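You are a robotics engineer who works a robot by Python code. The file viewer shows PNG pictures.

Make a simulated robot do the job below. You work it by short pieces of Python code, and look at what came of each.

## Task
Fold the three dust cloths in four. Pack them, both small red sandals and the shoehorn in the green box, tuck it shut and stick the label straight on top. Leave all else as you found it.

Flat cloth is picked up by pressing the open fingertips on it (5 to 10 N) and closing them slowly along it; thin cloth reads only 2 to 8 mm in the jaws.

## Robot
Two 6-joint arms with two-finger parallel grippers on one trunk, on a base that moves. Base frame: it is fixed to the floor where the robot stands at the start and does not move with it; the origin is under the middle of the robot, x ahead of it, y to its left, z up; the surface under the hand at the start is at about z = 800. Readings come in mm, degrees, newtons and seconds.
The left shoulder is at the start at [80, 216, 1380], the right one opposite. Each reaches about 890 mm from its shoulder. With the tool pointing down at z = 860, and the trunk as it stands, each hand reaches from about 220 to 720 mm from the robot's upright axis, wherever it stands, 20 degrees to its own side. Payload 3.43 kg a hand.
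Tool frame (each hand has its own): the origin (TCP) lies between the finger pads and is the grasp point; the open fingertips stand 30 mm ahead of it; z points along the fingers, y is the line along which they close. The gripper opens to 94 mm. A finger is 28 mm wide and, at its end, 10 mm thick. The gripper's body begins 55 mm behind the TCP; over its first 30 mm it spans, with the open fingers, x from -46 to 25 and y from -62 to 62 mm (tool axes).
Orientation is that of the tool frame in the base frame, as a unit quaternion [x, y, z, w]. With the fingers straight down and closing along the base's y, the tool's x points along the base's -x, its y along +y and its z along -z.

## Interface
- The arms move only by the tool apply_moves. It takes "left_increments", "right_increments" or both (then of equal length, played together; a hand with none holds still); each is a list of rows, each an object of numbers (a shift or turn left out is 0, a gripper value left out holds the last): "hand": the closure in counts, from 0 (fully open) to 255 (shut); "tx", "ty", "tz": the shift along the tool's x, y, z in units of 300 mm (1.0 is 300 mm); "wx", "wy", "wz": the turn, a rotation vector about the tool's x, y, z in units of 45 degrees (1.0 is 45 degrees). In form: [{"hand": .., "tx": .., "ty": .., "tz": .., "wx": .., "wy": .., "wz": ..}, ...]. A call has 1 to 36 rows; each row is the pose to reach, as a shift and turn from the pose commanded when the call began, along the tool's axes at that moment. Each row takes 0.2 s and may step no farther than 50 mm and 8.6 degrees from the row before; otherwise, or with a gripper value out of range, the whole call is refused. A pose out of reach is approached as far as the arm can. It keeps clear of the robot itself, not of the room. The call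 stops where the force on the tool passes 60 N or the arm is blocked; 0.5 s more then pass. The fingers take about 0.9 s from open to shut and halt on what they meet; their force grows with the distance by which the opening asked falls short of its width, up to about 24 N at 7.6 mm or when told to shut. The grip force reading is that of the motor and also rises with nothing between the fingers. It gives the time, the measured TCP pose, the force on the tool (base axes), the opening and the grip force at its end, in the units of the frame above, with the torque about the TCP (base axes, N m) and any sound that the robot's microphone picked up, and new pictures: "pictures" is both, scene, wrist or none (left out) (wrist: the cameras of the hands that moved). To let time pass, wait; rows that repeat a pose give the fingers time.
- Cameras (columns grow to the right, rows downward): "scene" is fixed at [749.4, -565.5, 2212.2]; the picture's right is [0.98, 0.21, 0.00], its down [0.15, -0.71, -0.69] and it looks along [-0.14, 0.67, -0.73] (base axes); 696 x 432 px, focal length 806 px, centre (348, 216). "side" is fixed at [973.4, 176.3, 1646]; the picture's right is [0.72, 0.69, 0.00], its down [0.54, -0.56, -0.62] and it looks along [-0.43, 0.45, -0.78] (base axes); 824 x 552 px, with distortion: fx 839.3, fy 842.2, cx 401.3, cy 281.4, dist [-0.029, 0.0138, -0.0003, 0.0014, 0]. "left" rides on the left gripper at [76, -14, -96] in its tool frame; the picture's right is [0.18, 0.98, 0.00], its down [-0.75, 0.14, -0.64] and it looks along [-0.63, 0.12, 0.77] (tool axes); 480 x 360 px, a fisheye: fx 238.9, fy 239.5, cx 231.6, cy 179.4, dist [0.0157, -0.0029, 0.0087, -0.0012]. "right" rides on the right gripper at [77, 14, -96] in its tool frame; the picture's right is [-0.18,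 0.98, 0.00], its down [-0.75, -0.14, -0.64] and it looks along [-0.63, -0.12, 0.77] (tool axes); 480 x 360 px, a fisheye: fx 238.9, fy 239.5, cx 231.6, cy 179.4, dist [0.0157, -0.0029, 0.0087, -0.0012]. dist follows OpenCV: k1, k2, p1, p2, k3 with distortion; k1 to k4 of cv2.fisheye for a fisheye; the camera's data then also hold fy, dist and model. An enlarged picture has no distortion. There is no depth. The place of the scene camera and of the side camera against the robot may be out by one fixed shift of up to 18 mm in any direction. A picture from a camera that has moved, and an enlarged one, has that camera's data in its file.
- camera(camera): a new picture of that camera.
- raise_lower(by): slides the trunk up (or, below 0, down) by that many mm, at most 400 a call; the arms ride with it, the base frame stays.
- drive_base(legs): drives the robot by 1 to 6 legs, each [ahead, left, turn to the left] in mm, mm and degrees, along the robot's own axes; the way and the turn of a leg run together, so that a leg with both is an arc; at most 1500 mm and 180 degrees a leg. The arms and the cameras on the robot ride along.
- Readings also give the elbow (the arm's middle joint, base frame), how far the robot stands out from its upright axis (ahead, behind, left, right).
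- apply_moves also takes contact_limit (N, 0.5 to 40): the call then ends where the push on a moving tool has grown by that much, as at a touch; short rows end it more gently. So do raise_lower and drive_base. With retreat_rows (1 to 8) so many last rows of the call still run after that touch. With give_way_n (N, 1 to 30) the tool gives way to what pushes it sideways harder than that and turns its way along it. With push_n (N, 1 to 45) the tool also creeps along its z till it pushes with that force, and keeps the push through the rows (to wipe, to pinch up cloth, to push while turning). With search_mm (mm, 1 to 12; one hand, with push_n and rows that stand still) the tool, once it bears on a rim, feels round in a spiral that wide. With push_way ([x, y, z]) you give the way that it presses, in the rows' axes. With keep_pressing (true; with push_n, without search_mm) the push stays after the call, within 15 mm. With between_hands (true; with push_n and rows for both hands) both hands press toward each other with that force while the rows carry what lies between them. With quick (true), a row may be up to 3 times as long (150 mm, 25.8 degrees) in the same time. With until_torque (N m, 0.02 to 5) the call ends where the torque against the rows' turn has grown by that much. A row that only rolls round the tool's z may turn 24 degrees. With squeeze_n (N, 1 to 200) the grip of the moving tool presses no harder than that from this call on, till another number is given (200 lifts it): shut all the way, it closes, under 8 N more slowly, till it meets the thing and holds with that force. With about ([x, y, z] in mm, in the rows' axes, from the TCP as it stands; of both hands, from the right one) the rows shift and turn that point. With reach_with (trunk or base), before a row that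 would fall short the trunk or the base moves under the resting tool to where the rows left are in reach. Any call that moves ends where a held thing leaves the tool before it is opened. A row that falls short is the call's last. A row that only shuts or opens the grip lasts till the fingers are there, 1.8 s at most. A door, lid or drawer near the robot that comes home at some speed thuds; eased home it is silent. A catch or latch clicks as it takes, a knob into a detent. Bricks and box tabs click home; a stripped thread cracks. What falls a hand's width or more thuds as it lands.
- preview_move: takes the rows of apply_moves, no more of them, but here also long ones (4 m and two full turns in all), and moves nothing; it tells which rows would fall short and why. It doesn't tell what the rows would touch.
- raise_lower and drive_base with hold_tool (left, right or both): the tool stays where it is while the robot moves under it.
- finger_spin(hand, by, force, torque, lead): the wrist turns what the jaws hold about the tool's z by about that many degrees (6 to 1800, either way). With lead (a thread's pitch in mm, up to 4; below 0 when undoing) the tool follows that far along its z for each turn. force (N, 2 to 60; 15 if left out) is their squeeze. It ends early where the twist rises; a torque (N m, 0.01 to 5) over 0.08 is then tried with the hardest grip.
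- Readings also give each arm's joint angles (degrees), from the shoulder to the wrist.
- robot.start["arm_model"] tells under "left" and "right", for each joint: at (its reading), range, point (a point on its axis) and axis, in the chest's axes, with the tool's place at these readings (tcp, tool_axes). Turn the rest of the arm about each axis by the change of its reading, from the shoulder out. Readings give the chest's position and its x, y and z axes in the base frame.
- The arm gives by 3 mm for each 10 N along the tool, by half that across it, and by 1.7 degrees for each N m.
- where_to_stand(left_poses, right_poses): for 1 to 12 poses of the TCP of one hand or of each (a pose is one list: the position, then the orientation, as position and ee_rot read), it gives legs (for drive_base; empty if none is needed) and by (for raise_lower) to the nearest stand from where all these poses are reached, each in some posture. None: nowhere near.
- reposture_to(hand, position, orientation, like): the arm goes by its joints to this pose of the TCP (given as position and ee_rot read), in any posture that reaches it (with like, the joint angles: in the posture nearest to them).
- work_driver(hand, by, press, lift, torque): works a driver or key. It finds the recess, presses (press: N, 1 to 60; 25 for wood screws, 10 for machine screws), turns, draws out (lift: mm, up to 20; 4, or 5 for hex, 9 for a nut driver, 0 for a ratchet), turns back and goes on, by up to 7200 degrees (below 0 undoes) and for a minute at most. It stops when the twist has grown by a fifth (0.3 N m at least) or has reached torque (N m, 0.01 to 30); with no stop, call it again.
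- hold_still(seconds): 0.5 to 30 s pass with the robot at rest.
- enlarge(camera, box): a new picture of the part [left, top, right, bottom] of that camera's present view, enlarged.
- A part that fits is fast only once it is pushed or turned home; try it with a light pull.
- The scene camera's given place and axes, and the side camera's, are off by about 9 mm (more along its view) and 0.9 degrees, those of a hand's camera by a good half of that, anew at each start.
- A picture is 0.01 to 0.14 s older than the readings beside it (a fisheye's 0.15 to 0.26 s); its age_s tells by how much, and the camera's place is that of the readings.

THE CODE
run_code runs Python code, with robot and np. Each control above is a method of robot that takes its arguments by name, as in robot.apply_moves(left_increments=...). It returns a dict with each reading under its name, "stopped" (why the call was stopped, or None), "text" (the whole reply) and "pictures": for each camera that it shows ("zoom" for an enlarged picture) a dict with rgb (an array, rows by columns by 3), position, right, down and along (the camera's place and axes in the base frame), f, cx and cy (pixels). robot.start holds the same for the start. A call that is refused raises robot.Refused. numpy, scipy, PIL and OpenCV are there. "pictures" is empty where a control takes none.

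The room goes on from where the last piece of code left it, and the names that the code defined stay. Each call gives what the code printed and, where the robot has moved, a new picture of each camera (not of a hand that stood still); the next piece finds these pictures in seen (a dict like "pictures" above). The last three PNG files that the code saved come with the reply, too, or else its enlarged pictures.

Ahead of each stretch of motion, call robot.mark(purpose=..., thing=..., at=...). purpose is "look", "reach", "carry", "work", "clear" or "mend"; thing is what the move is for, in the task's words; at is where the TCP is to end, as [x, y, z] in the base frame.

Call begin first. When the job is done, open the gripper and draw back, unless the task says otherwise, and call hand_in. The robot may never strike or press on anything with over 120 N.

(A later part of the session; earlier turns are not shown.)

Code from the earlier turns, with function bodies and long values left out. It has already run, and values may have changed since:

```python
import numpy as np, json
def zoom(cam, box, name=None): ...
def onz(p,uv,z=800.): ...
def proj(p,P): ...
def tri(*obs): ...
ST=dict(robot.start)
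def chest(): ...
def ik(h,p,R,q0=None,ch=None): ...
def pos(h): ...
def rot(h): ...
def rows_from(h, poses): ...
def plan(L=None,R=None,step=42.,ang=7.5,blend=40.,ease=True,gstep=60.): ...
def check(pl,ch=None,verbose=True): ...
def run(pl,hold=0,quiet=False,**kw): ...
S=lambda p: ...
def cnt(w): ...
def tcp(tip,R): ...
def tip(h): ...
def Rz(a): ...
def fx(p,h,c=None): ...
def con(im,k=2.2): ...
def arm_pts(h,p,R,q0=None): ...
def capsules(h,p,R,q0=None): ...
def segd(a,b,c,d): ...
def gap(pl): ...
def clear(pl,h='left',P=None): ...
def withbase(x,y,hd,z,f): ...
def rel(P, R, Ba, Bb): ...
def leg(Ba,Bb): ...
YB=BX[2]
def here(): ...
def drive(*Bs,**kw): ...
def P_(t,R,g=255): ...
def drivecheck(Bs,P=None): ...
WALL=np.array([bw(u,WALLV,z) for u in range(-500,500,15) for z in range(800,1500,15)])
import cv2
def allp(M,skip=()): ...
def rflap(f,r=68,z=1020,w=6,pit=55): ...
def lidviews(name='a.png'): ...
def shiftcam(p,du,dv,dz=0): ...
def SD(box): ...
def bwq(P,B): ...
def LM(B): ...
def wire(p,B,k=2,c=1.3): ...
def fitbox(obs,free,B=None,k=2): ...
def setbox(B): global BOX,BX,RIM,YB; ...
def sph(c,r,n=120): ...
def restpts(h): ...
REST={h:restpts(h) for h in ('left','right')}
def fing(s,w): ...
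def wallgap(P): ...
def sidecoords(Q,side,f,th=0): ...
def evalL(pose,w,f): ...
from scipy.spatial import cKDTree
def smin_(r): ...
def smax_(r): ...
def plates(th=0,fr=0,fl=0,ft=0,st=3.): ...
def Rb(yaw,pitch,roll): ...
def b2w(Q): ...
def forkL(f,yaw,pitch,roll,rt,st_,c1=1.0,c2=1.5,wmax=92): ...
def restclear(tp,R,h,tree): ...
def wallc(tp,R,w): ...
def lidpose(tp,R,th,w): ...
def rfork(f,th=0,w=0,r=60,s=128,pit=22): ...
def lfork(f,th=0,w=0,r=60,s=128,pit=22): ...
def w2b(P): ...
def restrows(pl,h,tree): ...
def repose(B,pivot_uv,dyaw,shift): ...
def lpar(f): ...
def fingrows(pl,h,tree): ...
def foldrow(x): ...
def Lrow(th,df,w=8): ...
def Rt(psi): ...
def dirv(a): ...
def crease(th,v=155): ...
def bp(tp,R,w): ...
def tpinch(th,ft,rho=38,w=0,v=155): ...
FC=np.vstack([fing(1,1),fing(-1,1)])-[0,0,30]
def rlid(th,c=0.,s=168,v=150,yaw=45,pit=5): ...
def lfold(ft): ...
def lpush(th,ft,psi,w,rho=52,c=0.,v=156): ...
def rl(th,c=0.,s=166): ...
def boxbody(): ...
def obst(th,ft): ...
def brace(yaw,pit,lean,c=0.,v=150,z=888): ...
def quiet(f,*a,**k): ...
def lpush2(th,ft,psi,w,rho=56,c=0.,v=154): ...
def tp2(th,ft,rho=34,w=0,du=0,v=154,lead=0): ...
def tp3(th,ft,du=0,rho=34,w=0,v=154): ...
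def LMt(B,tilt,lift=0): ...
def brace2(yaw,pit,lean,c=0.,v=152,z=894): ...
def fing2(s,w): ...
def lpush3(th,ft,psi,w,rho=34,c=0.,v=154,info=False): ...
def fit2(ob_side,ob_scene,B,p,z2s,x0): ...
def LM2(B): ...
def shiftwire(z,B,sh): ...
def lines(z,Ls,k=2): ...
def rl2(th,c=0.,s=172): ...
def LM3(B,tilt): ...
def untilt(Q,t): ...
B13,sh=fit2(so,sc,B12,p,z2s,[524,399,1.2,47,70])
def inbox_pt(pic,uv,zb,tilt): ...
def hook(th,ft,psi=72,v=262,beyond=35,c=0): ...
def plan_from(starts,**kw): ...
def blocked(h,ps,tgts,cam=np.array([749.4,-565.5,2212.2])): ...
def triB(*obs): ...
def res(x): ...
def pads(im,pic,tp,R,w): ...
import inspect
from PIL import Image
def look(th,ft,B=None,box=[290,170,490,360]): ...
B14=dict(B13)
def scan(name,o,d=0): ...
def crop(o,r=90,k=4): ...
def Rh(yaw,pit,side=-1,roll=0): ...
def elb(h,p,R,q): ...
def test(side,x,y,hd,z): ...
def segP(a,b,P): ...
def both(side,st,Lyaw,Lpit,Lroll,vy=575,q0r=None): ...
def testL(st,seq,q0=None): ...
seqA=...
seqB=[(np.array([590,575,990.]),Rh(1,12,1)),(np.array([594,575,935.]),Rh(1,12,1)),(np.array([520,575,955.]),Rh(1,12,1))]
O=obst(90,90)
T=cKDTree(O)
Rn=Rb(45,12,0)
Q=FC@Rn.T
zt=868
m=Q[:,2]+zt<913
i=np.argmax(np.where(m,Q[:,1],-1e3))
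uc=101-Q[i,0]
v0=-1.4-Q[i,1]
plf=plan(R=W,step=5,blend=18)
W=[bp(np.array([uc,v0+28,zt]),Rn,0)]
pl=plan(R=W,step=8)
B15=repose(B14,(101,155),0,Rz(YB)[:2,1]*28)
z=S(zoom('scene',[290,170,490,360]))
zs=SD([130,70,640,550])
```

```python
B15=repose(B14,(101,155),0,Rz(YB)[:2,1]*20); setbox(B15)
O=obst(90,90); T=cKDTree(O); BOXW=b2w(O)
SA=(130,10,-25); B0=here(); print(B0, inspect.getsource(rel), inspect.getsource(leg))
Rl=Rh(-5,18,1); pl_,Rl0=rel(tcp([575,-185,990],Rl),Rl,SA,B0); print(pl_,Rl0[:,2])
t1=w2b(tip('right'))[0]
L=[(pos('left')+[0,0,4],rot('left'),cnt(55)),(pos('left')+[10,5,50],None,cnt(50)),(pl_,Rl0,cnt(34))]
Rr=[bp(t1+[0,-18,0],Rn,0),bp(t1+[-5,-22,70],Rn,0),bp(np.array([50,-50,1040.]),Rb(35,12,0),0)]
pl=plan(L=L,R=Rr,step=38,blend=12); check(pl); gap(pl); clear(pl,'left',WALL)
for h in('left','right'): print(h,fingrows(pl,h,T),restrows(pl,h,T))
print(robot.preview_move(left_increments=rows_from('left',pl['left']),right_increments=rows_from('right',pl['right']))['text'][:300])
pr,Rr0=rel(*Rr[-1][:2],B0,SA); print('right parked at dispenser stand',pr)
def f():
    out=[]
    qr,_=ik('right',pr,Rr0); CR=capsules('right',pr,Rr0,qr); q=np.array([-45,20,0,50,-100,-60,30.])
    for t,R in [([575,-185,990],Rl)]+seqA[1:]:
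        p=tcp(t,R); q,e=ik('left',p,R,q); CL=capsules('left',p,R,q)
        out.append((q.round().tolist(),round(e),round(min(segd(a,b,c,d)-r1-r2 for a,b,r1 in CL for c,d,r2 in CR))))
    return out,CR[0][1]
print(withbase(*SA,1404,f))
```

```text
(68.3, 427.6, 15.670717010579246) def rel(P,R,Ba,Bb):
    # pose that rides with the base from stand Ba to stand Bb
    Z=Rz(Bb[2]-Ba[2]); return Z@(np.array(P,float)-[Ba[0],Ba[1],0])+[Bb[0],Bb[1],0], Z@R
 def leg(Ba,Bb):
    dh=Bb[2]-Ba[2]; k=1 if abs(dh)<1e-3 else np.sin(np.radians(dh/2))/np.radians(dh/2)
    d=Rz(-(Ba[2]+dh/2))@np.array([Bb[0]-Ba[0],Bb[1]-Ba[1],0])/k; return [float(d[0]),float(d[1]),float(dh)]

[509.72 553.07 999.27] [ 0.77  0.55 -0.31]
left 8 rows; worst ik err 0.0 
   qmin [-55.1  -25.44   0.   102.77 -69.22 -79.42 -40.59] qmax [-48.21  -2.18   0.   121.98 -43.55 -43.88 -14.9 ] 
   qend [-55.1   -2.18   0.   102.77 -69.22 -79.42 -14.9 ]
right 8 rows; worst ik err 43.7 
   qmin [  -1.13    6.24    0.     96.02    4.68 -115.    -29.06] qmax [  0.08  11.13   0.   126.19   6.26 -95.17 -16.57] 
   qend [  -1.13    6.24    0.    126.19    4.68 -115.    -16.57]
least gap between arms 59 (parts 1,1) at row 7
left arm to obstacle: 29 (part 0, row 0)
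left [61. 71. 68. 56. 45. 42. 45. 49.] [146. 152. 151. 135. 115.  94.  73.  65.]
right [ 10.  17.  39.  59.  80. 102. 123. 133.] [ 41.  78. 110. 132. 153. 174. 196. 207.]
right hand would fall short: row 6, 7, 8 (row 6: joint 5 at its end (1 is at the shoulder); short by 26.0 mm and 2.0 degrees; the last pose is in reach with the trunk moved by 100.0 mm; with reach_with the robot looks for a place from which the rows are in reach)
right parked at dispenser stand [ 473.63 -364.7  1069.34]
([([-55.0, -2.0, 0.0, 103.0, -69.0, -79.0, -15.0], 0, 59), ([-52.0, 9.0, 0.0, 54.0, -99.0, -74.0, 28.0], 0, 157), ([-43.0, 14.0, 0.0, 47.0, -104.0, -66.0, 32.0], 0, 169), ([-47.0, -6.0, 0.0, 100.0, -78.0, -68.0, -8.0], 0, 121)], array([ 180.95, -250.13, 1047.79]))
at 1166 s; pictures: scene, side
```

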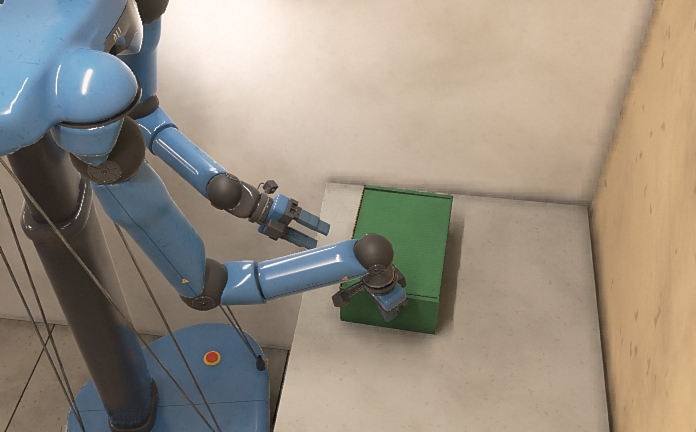

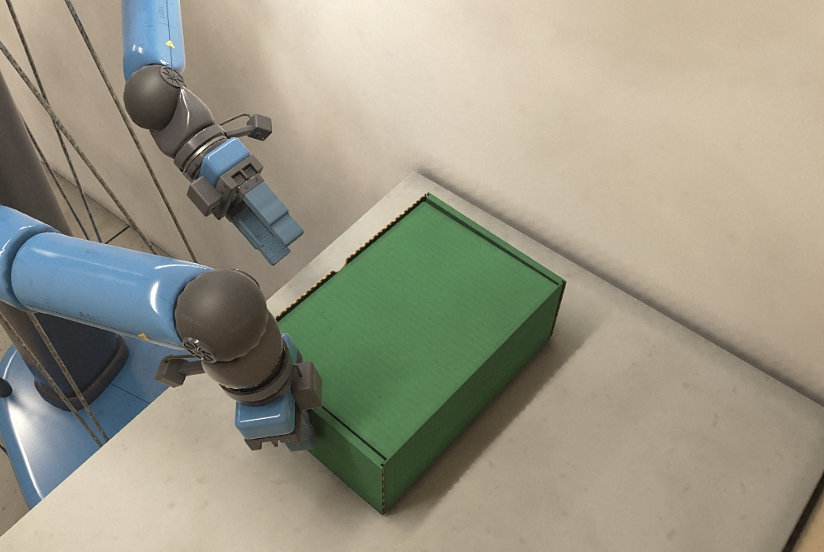

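```python
Rr=[bp(t1+[0,-18,0],Rn,0),bp(t1+[0,-22,55],Rb(40,16,0),0),bp(np.array([95,-45,990.]),Rb(30,26,0),0)]
pl=plan(L=L,R=Rr,step=38,blend=12); ok=check(pl); g_=gap(pl); w_=clear(pl,'left',WALL)
for h in('left','right'): print(h,fingrows(pl,h,T),restrows(pl,h,T))
tx=robot.preview_move(left_increments=rows_from('left',pl['left']),right_increments=rows_from('right',pl['right']))['text'][:300]; print(tx)
assert ok and g_>40 and w_>20 and tx.startswith('every')
robot.mark(purpose='clear',thing='green box',at=[float(x) for x in Rr[-1][0]])
r=run(pl)
DISP=np.array([(x,y,z) for x in np.arange(645,800,10.) for y in np.arange(-275,-145,10.) for z in (840,875)])
for P in (BOXW,WALL,DISP): drivecheck([SA],P)
print(leg(here(),SA))
```

```text
left 8 rows; worst ik err 0.0 
   qmin [-55.1  -25.44   0.   102.77 -69.22 -79.42 -40.38] qmax [-48.03  -2.18   0.   121.42 -43.05 -43.83 -14.9 ] 
   qend [-55.1   -2.18   0.   102.77 -69.22 -79.42 -14.9 ]
right 8 rows; worst ik err 0.0 
   qmin [  -0.41    4.02    0.     95.86    6.02 -100.78  -28.9 ] qmax [  1.76   9.55   0.   121.82   7.66 -94.87 -14.19] 
   qend [   1.76    4.02    0.    121.82    7.6  -100.78  -14.19]
least gap between arms 64 (parts 1,1) at row 7
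left arm to obstacle: 29 (part 0, row 0)
left [61. 72. 65. 53. 44. 42. 45. 49.] [145. 153. 147. 131. 112.  92.  73.  65.]
right [10. 17. 29. 41. 54. 65. 76. 82.] [ 40.  72.  93. 104. 115. 127. 138. 143.]
every row is in reach
t=1168.2 stopped=None
  left [509.7, 553.0, 999.6] F [-0.5, 1.9, 1.5] open 33.0 grip 0.0
  right [611.4, 370.3, 1017.1] F [1.5, -0.1, -0.1] open 0.0 grip 19.1
(np.float64(55.241090533937424), 'left', 4, (np.float64(95.0), np.float64(372.0), np.float64(10.0)))
(np.float64(104.15255211174556), 'left', 0, (np.float64(68.0), np.float64(428.0), np.float64(16.0)))
(np.float64(112.95171690490753), 'right', 7, (np.float64(142.0), np.float64(163.0), np.float64(-10.0)))
[97.61692861671861, -420.25775652332806, -40.670717010579246]
at 1168 s; pictures: scene, right, left, side
```

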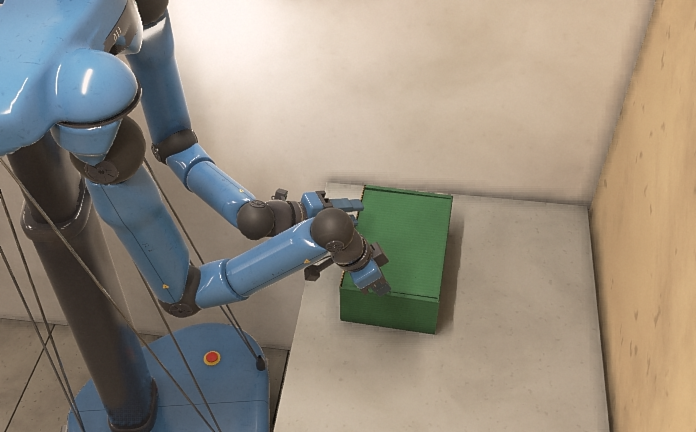

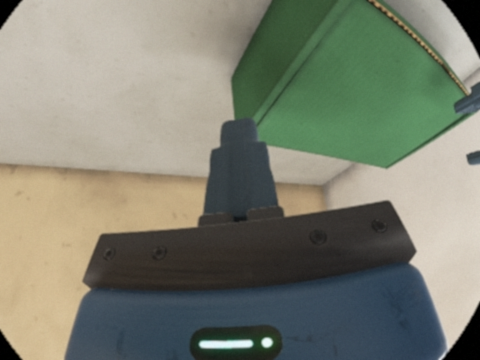

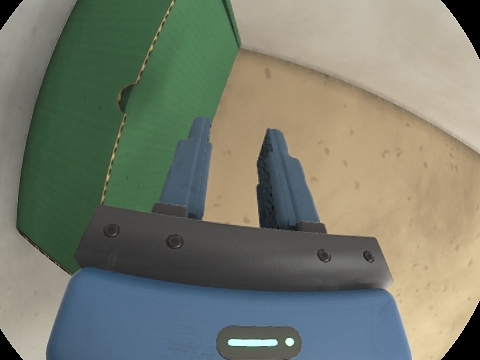

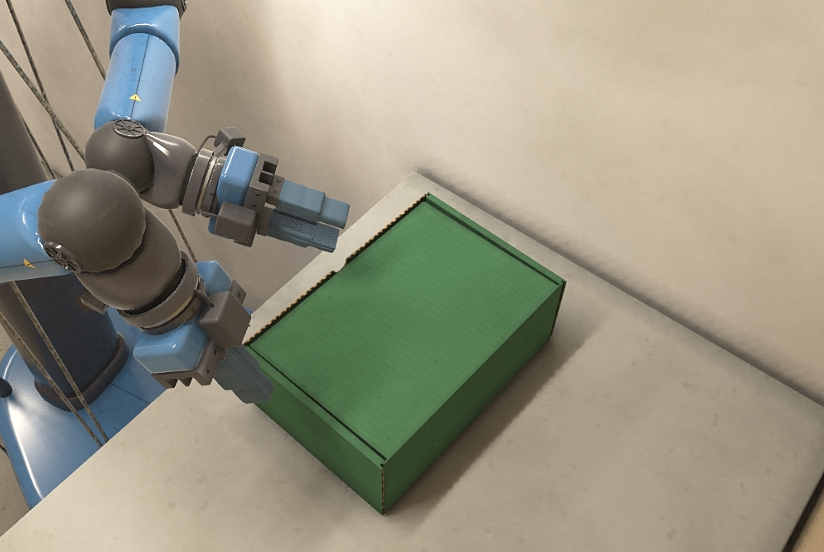

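```python
robot.mark(purpose='reach',thing='label',at=[float(x) for x in tcp([575,-185,990],Rl)])
r=drive(SA)
pL1=fx(robot.camera(camera='left')['pictures']['left'],'left')
uv=proj(pL1,np.array([705,-205,870.])); print(uv, pL1['position'])
b=[int(max(0,uv[0]-75)),int(max(0,uv[1]-75))]; b+=[b[0]+150,b[1]+150]
zL1=fx(zoom('left',b),'left'); Image.fromarray(cv2.resize(zL1['rgb'],None,fx=2,fy=2,interpolation=cv2.INTER_CUBIC)).save('a.png')
for P in [(646,-236,874),(655,-163,874),(767,-174,874),(764,-252,874)]: print(P,(proj(zL1,np.array(P,float))*2).round())
```

```text
t=1171.3 stopped=None
  left [542.4, -181.6, 999.3] F [-0.6, 0.7, 0.3] open 33.0 grip 0.0
  right [498.9, -386.3, 1017.2] F [0.6, -0.8, 0.1] open 0.0 grip 19.0
base [129.3, 15.0, -25.7] chest [128.0, 14.3, 1404.2]
[176.65  70.4 ] [ 451.42  -92.88 1015.33]
(646, -236, 874) [461. 781.]
(655, -163, 874) [450. 434.]
(767, -174, 874) [683. 394.]
(764, -252, 874) [668. 667.]
at 1171 s; pictures: scene, right, left, side, a.png
```

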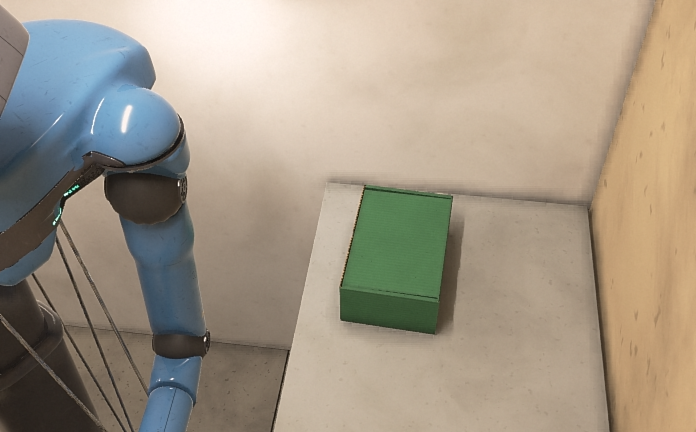

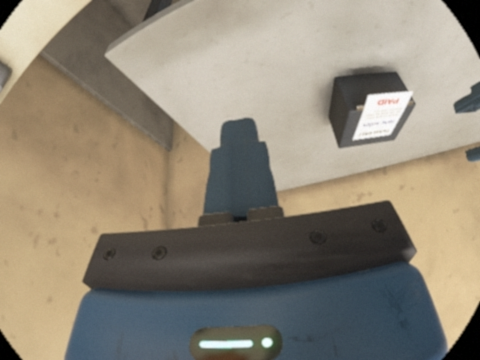

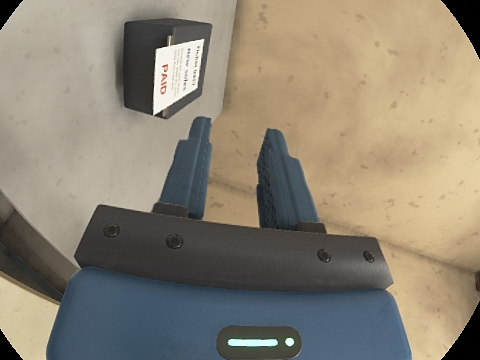

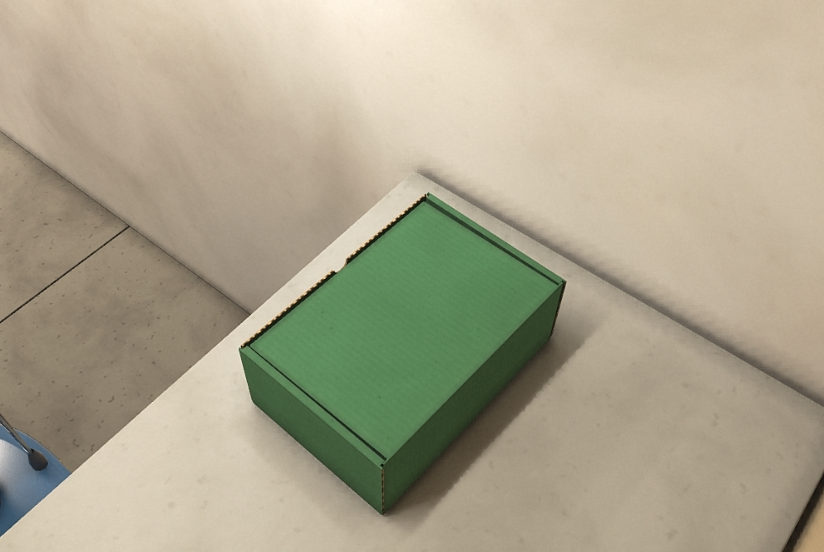

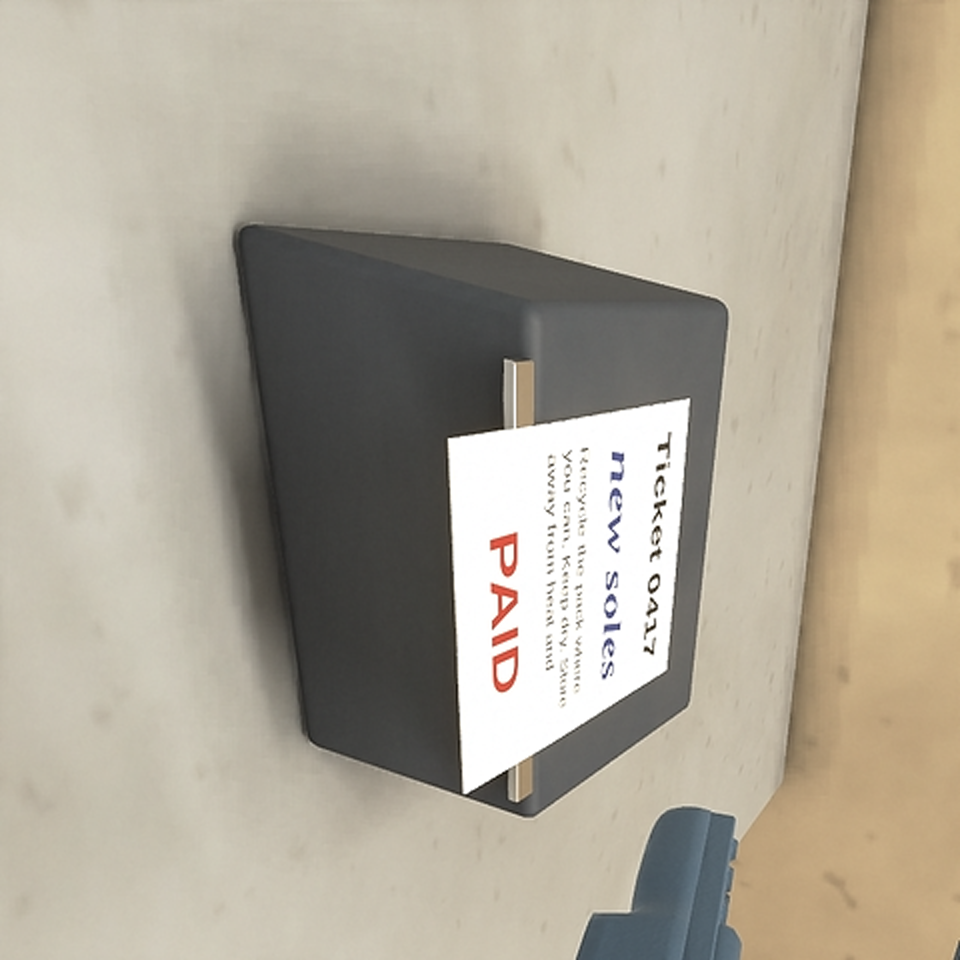

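```python
zR1=fx(zoom('right',[315,50,435,170]),'right'); Image.fromarray(cv2.resize(zR1['rgb'],None,fx=2,fy=2,interpolation=cv2.INTER_CUBIC)).save('a.png')
zsB=SD([220,175,590,530]); Image.fromarray(cv2.resize(con(zsB['rgb'],1.3),None,fx=2,fy=2,interpolation=cv2.INTER_CUBIC)).save('b.png')
zcB=S(zoom('scene',[320,175,480,345])); Image.fromarray(cv2.resize(con(zcB['rgb'],1.3),None,fx=2,fy=2,interpolation=cv2.INTER_CUBIC)).save('c.png')
```

```text
at 1171 s; pictures: a.png, b.png, c.png
```

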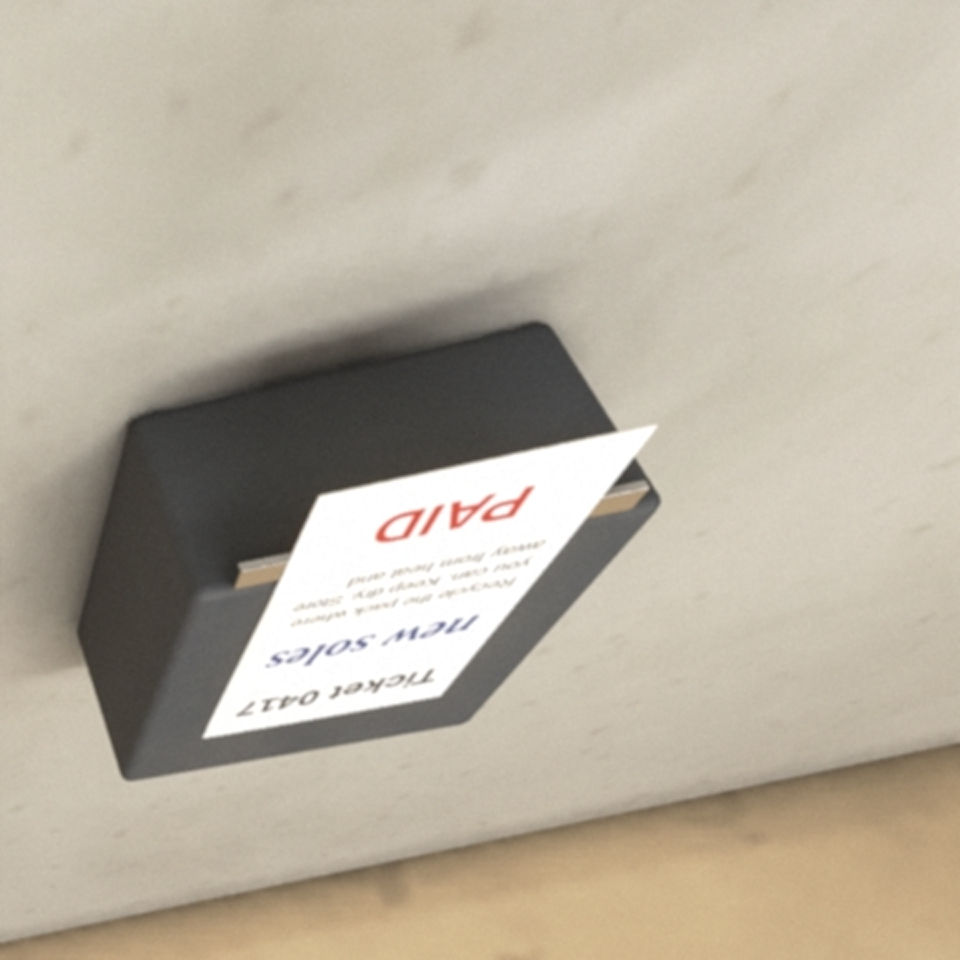

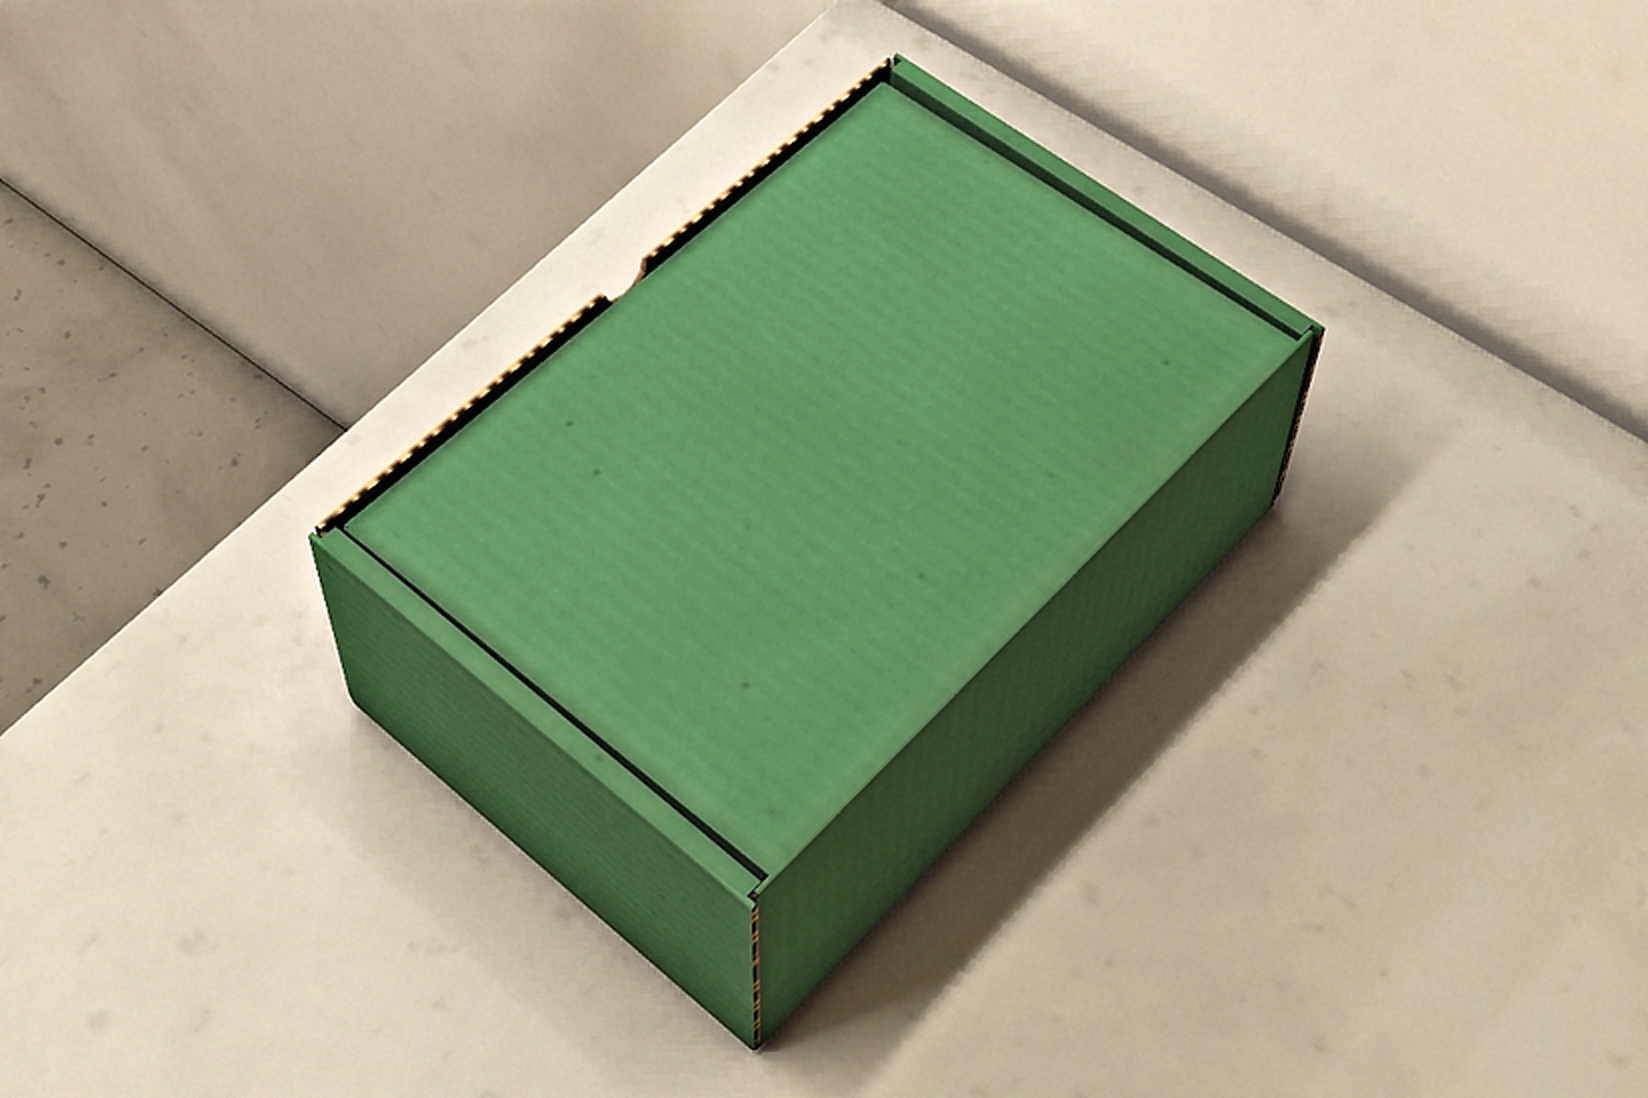

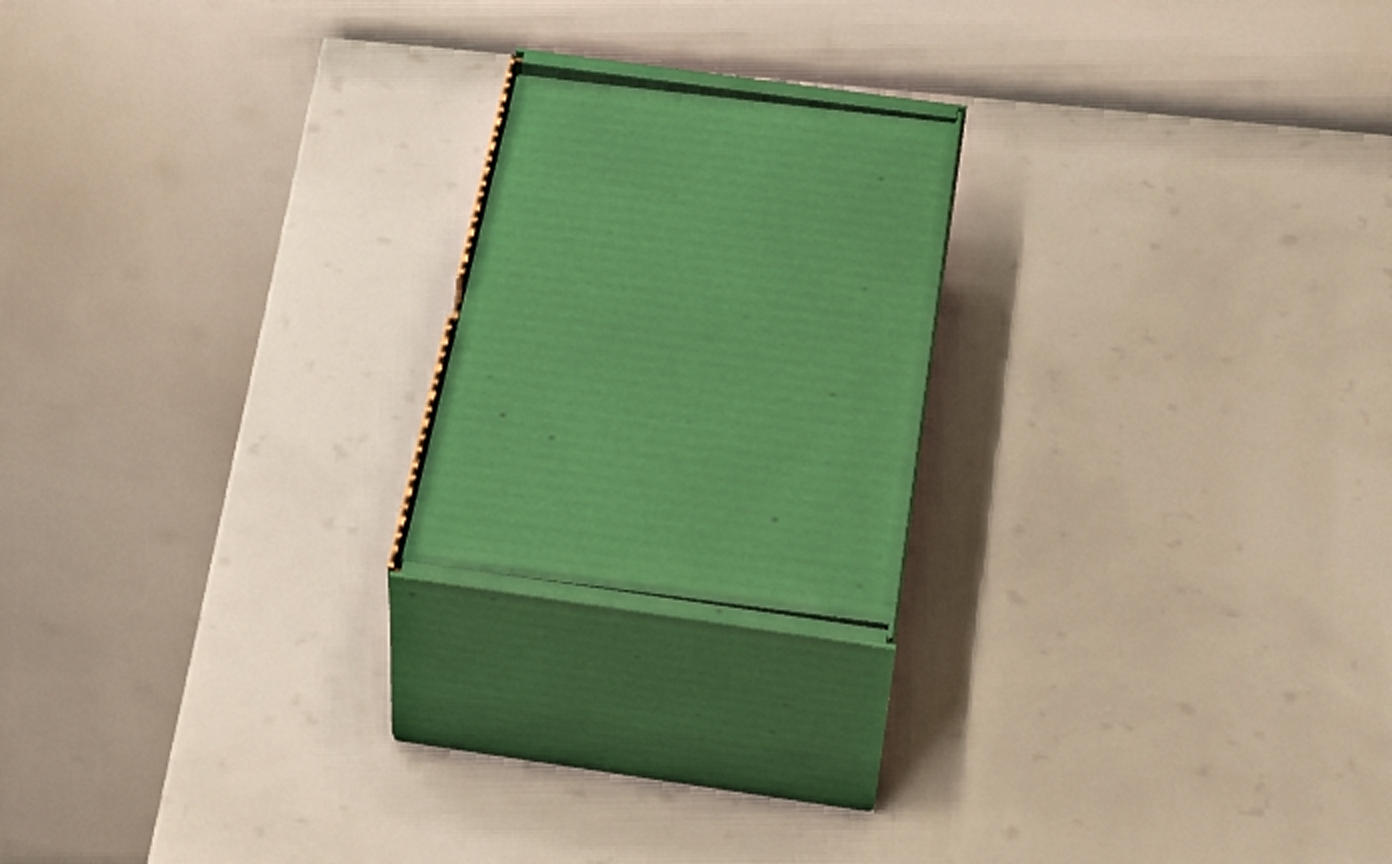

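```python
obs=dict(NL=((448,438),(658,425)),NR=((463,793),(318,495)),FL=((690,398),(441,697)),FR=((667,672),(202,738)),barL=((513,361),(649,489)),barR=((518,802),(239,571)),baseL=((240,226),(545,320)),baseR=((308,740),(129,420)))
LP={}
for k,(a,b) in obs.items():
    X,e=tri((zL1,np.array(a)/2),(zR1,np.array(b)/2)); LP[k]=X; print(k,X.round(1),e.round(1))
ang=lambda d:np.degrees(np.arctan2(d[1],d[0]))
print('long edges yaw',ang(LP['FL']-LP['NL']),ang(LP['FR']-LP['NR']),'short',ang(LP['NL']-LP['NR'])-90,ang(LP['FL']-LP['FR'])-90,'bar',ang(LP['barL']-LP['barR'])-90)
print([round(np.linalg.norm(LP[a]-LP[b]),1) for a,b in (('NL','FL'),('NR','FR'),('NL','NR'),('FL','FR'))])
# single-camera rectangle fits
def rectfit(p,uvs,z):
    P=[onz(p,np.array(uv)/2,z) for uv in uvs]; return np.round(P,1), round(ang(P[2]-P[0]),1), round(ang(P[3]-P[1]),1), round(ang(P[0]-P[1])-90,1)
for z in (870,872,874):
    print(z,*rectfit(zL1,[obs[k][0] for k in('NL','NR','FL','FR')],z)[1:],*rectfit(zR1,[obs[k][1] for k in('NL','NR','FL','FR')],z)[1:])
B16,sh2=fit2([('brb',(757,1052)),('blb',(1278,505)),('blt',(1325,328)),('brt',(754,905)),('frb',(354,704)),('frt',(309,536)),('flt',(897,53)),('Rc',(344,528)),('Lc',(886,82))],[('frb',(393,738)),('brb',(874,811)),('frt',(388,570)),('brt',(896,646)),('blt',(967,107)),('flt',(517,49))],B15,zsB,zcB,[B15['x'],B15['y'],B15['yaw'],91,90])
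```

```text
NL [ 654.4 -163.5  874.2] [0.2 0.2]
NR [ 646.1 -239.5  873.9] [0.1 0.1]
FL [ 768.6 -175.   875.3] [0. 0.]
FR [ 759.3 -251.4  875.6] [0.3 0.3]
barL [ 680.1 -154.1  874.1] [0.3 0.3]
barR [ 669.6 -254.1  874. ] [0.2 0.2]
baseL [ 691.2 -145.8  799.3] [0.6 0.6]
baseR [ 678.6 -263.5  799.5] [0.2 0.2]
long edges yaw -5.765502542719418 -6.026687534715909 short -6.170703162474226 -6.93256778007931 bar -6.013463164035457
[np.float64(114.8), np.float64(113.8), np.float64(76.4), np.float64(77.0)]
870 -6.0 -6.8 -6.1 -5.3 -5.5 -6.8
872 -6.0 -6.8 -6.1 -5.3 -5.5 -6.8
874 -6.0 -6.8 -6.1 -5.3 -5.5 -6.8
[ 525.8  419.9    1.3   91.8 4892.2   -5.9  -11.4] [5.1 5.9 5.  1.8 4.1 2.3 4.  1.5 3.4 5.3 3.6 4.9 1.8 8.2 6.6]
at 1171 s; pictures: none, as the robot has not moved
```

```python
B16.update(th=91.5,ft=90); setbox(B16); O=obst(90,90); T=cKDTree(O); BOXW=b2w(O)
NC=(LP['NL']+LP['NR'])/2; NC[2]=874.2; RG=Rh(-6.1,0,1); ax=RG[:,2]
W=[P_(NC-ax*42+[0,0,14],Rh(-6.1,3,1),cnt(32)),P_(NC-ax*10,RG,cnt(30))]
pl=plan(L=W,step=30,blend=20); ok=check(pl); g_=gap(pl)
low=[round((p+REST['left']@R.T)[:,2].min()) for p,R,g in pl['left']]; print(low)
tx=robot.preview_move(left_increments=rows_from('left',pl['left']+[P_(NC+ax*20,RG,cnt(30))]))['text'][:300]; print(tx)
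assert ok and g_>40 and min(low)>809 and tx.startswith('every')
robot.mark(purpose='reach',thing='label',at=[float(x) for x in tcp(NC+ax*20,RG)])
r=run(pl); print(tip('left'),rot('left')[:,2],rot('left')[:,0])
zL2=fx(zoom('left',[150,0,330,180]),'left'); im=cv2.resize(zL2['rgb'],None,fx=2,fy=2,interpolation=cv2.INTER_CUBIC)
for k,X in LP.items(): cv2.circle(im,tuple(int(x) for x in proj(zL2,X)*2),4,(255,0,255),1)
Image.fromarray(im).save('a.png')
zR2=fx(zoom('right',[315,20,465,170]),'right'); Image.fromarray(cv2.resize(zR2['rgb'],None,fx=2,fy=2,interpolation=cv2.INTER_CUBIC)).save('b.png')
```

```text
left 6 rows; worst ik err 0.0 
   qmin [ -54.7    -2.26    0.     51.33 -101.73  -77.01  -11.24] qmax [-46.51  10.85   0.    99.15 -71.7  -68.89  30.08] 
   qend [ -46.51   10.85    0.     51.33 -101.73  -68.89   30.08]
least gap between arms 72 (parts 1,1) at row 0
[941, 908, 875, 843, 820, 812]
every row is in reach
t=1173.5 stopped=None
  left [609.9, -196.2, 873.2] F [2.2, 0.6, 1.7] open 30.0 grip 0.1
  right [499.5, -385.0, 1017.4] F [0.6, -1.2, -0.8] open 0.0 grip 18.7
[ 639.73 -199.35  873.11] [ 0.99 -0.1  -0.  ] [ 0.1   0.99 -0.  ]
at 1174 s; pictures: scene, left, side, a.png, b.png
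```

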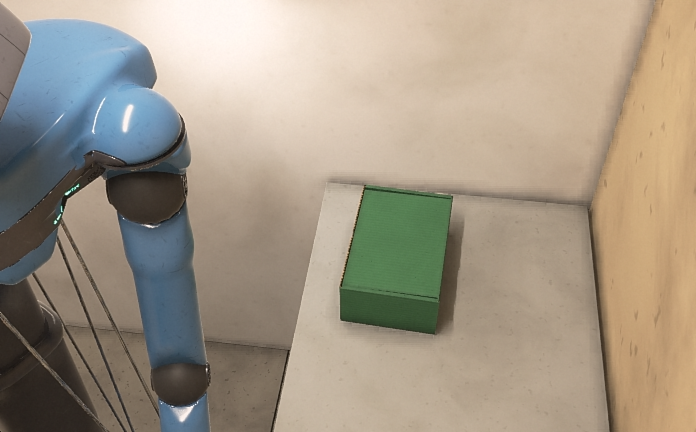

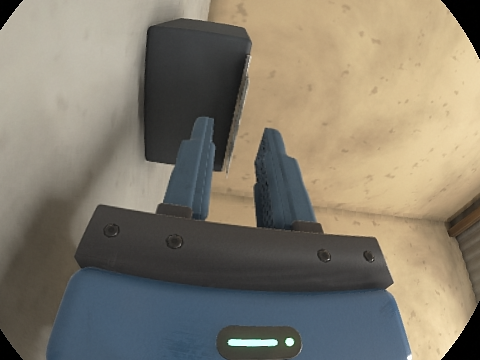

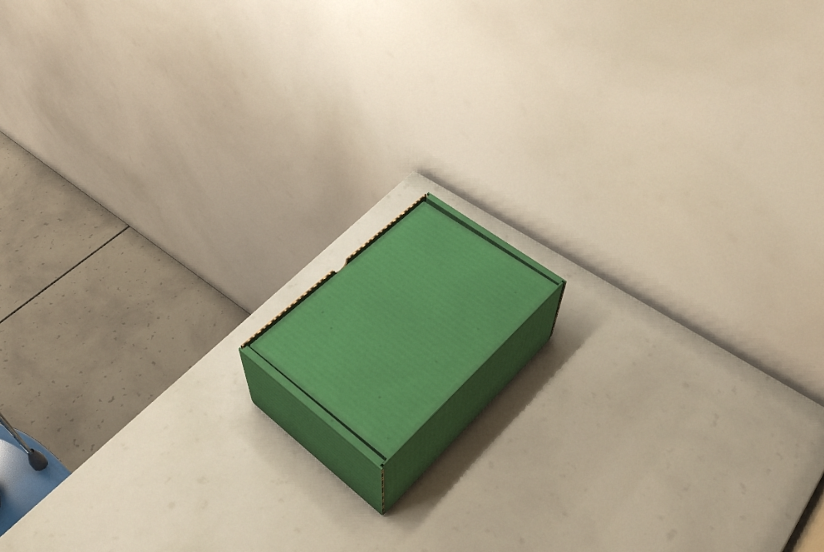

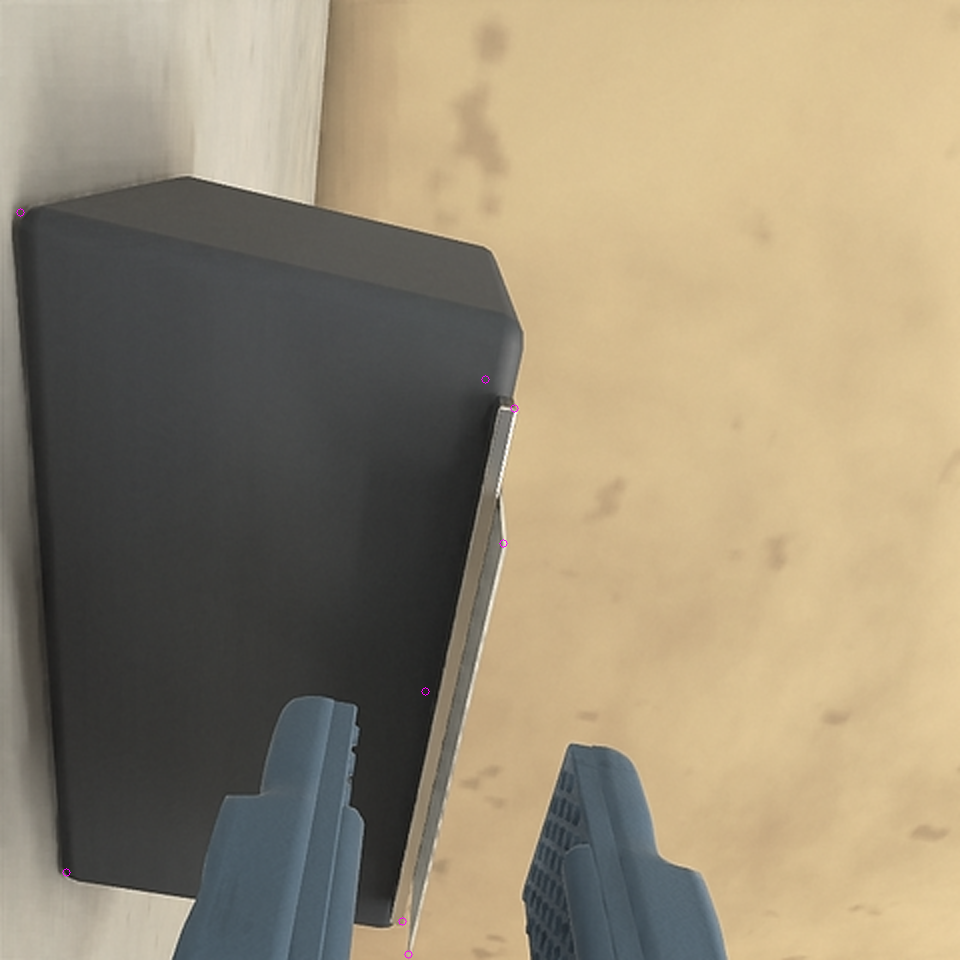

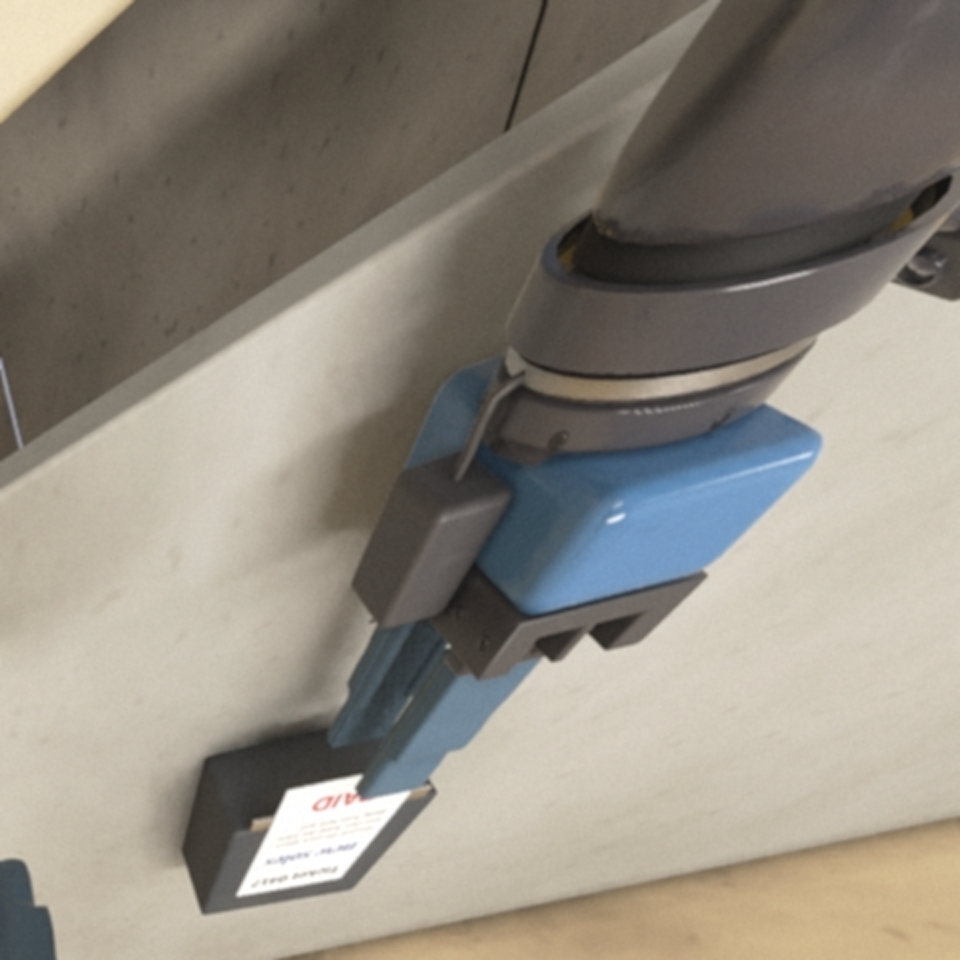

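```python
G=P_(NC+ax*19+[0,0,0.2],RG,cnt(14))
pl=plan(L=[G],step=14)
robot.mark(purpose='reach',thing='label',at=[float(x) for x in G[0]])
r=run(pl,contact_limit=8); print(tip('left'),NC+ax*19)
assert r['stopped'] is None
r=run({'left':[(pos('left'),rot('left'),255)]})
print(tip('left'))
zL3=fx(zoom('left',[170,20,310,160]),'left'); Image.fromarray(cv2.resize(zL3['rgb'],None,fx=2,fy=2,interpolation=cv2.INTER_CUBIC)).save('a.png')
zR3=fx(zoom('right',[315,50,435,170]),'right'); Image.fromarray(cv2.resize(zR3['rgb'],None,fx=2,fy=2,interpolation=cv2.INTER_CUBIC)).save('b.png')
```

```text
t=1175.1 stopped=None
  left [639.6, -200.5, 874.8] F [0.3, 0.4, 0.6] open 13.8 grip 0.1
  right [499.5, -385.0, 1017.4] F [0.8, -1.1, -0.8] open 0.0 grip 19.0
[ 669.43 -203.65  874.71] [ 669.14 -203.49  874.2 ]
t=1175.9 stopped=None
  left [639.7, -200.6, 875.9] F [0.0, 2.9, 3.2] open 0.3 grip 24.0
  right [499.1, -384.8, 1017.7] F [0.3, -1.2, -0.8] open 0.0 grip 19.2
[ 669.53 -203.75  875.93]
at 1176 s; pictures: scene, left, side, a.png, b.png
```

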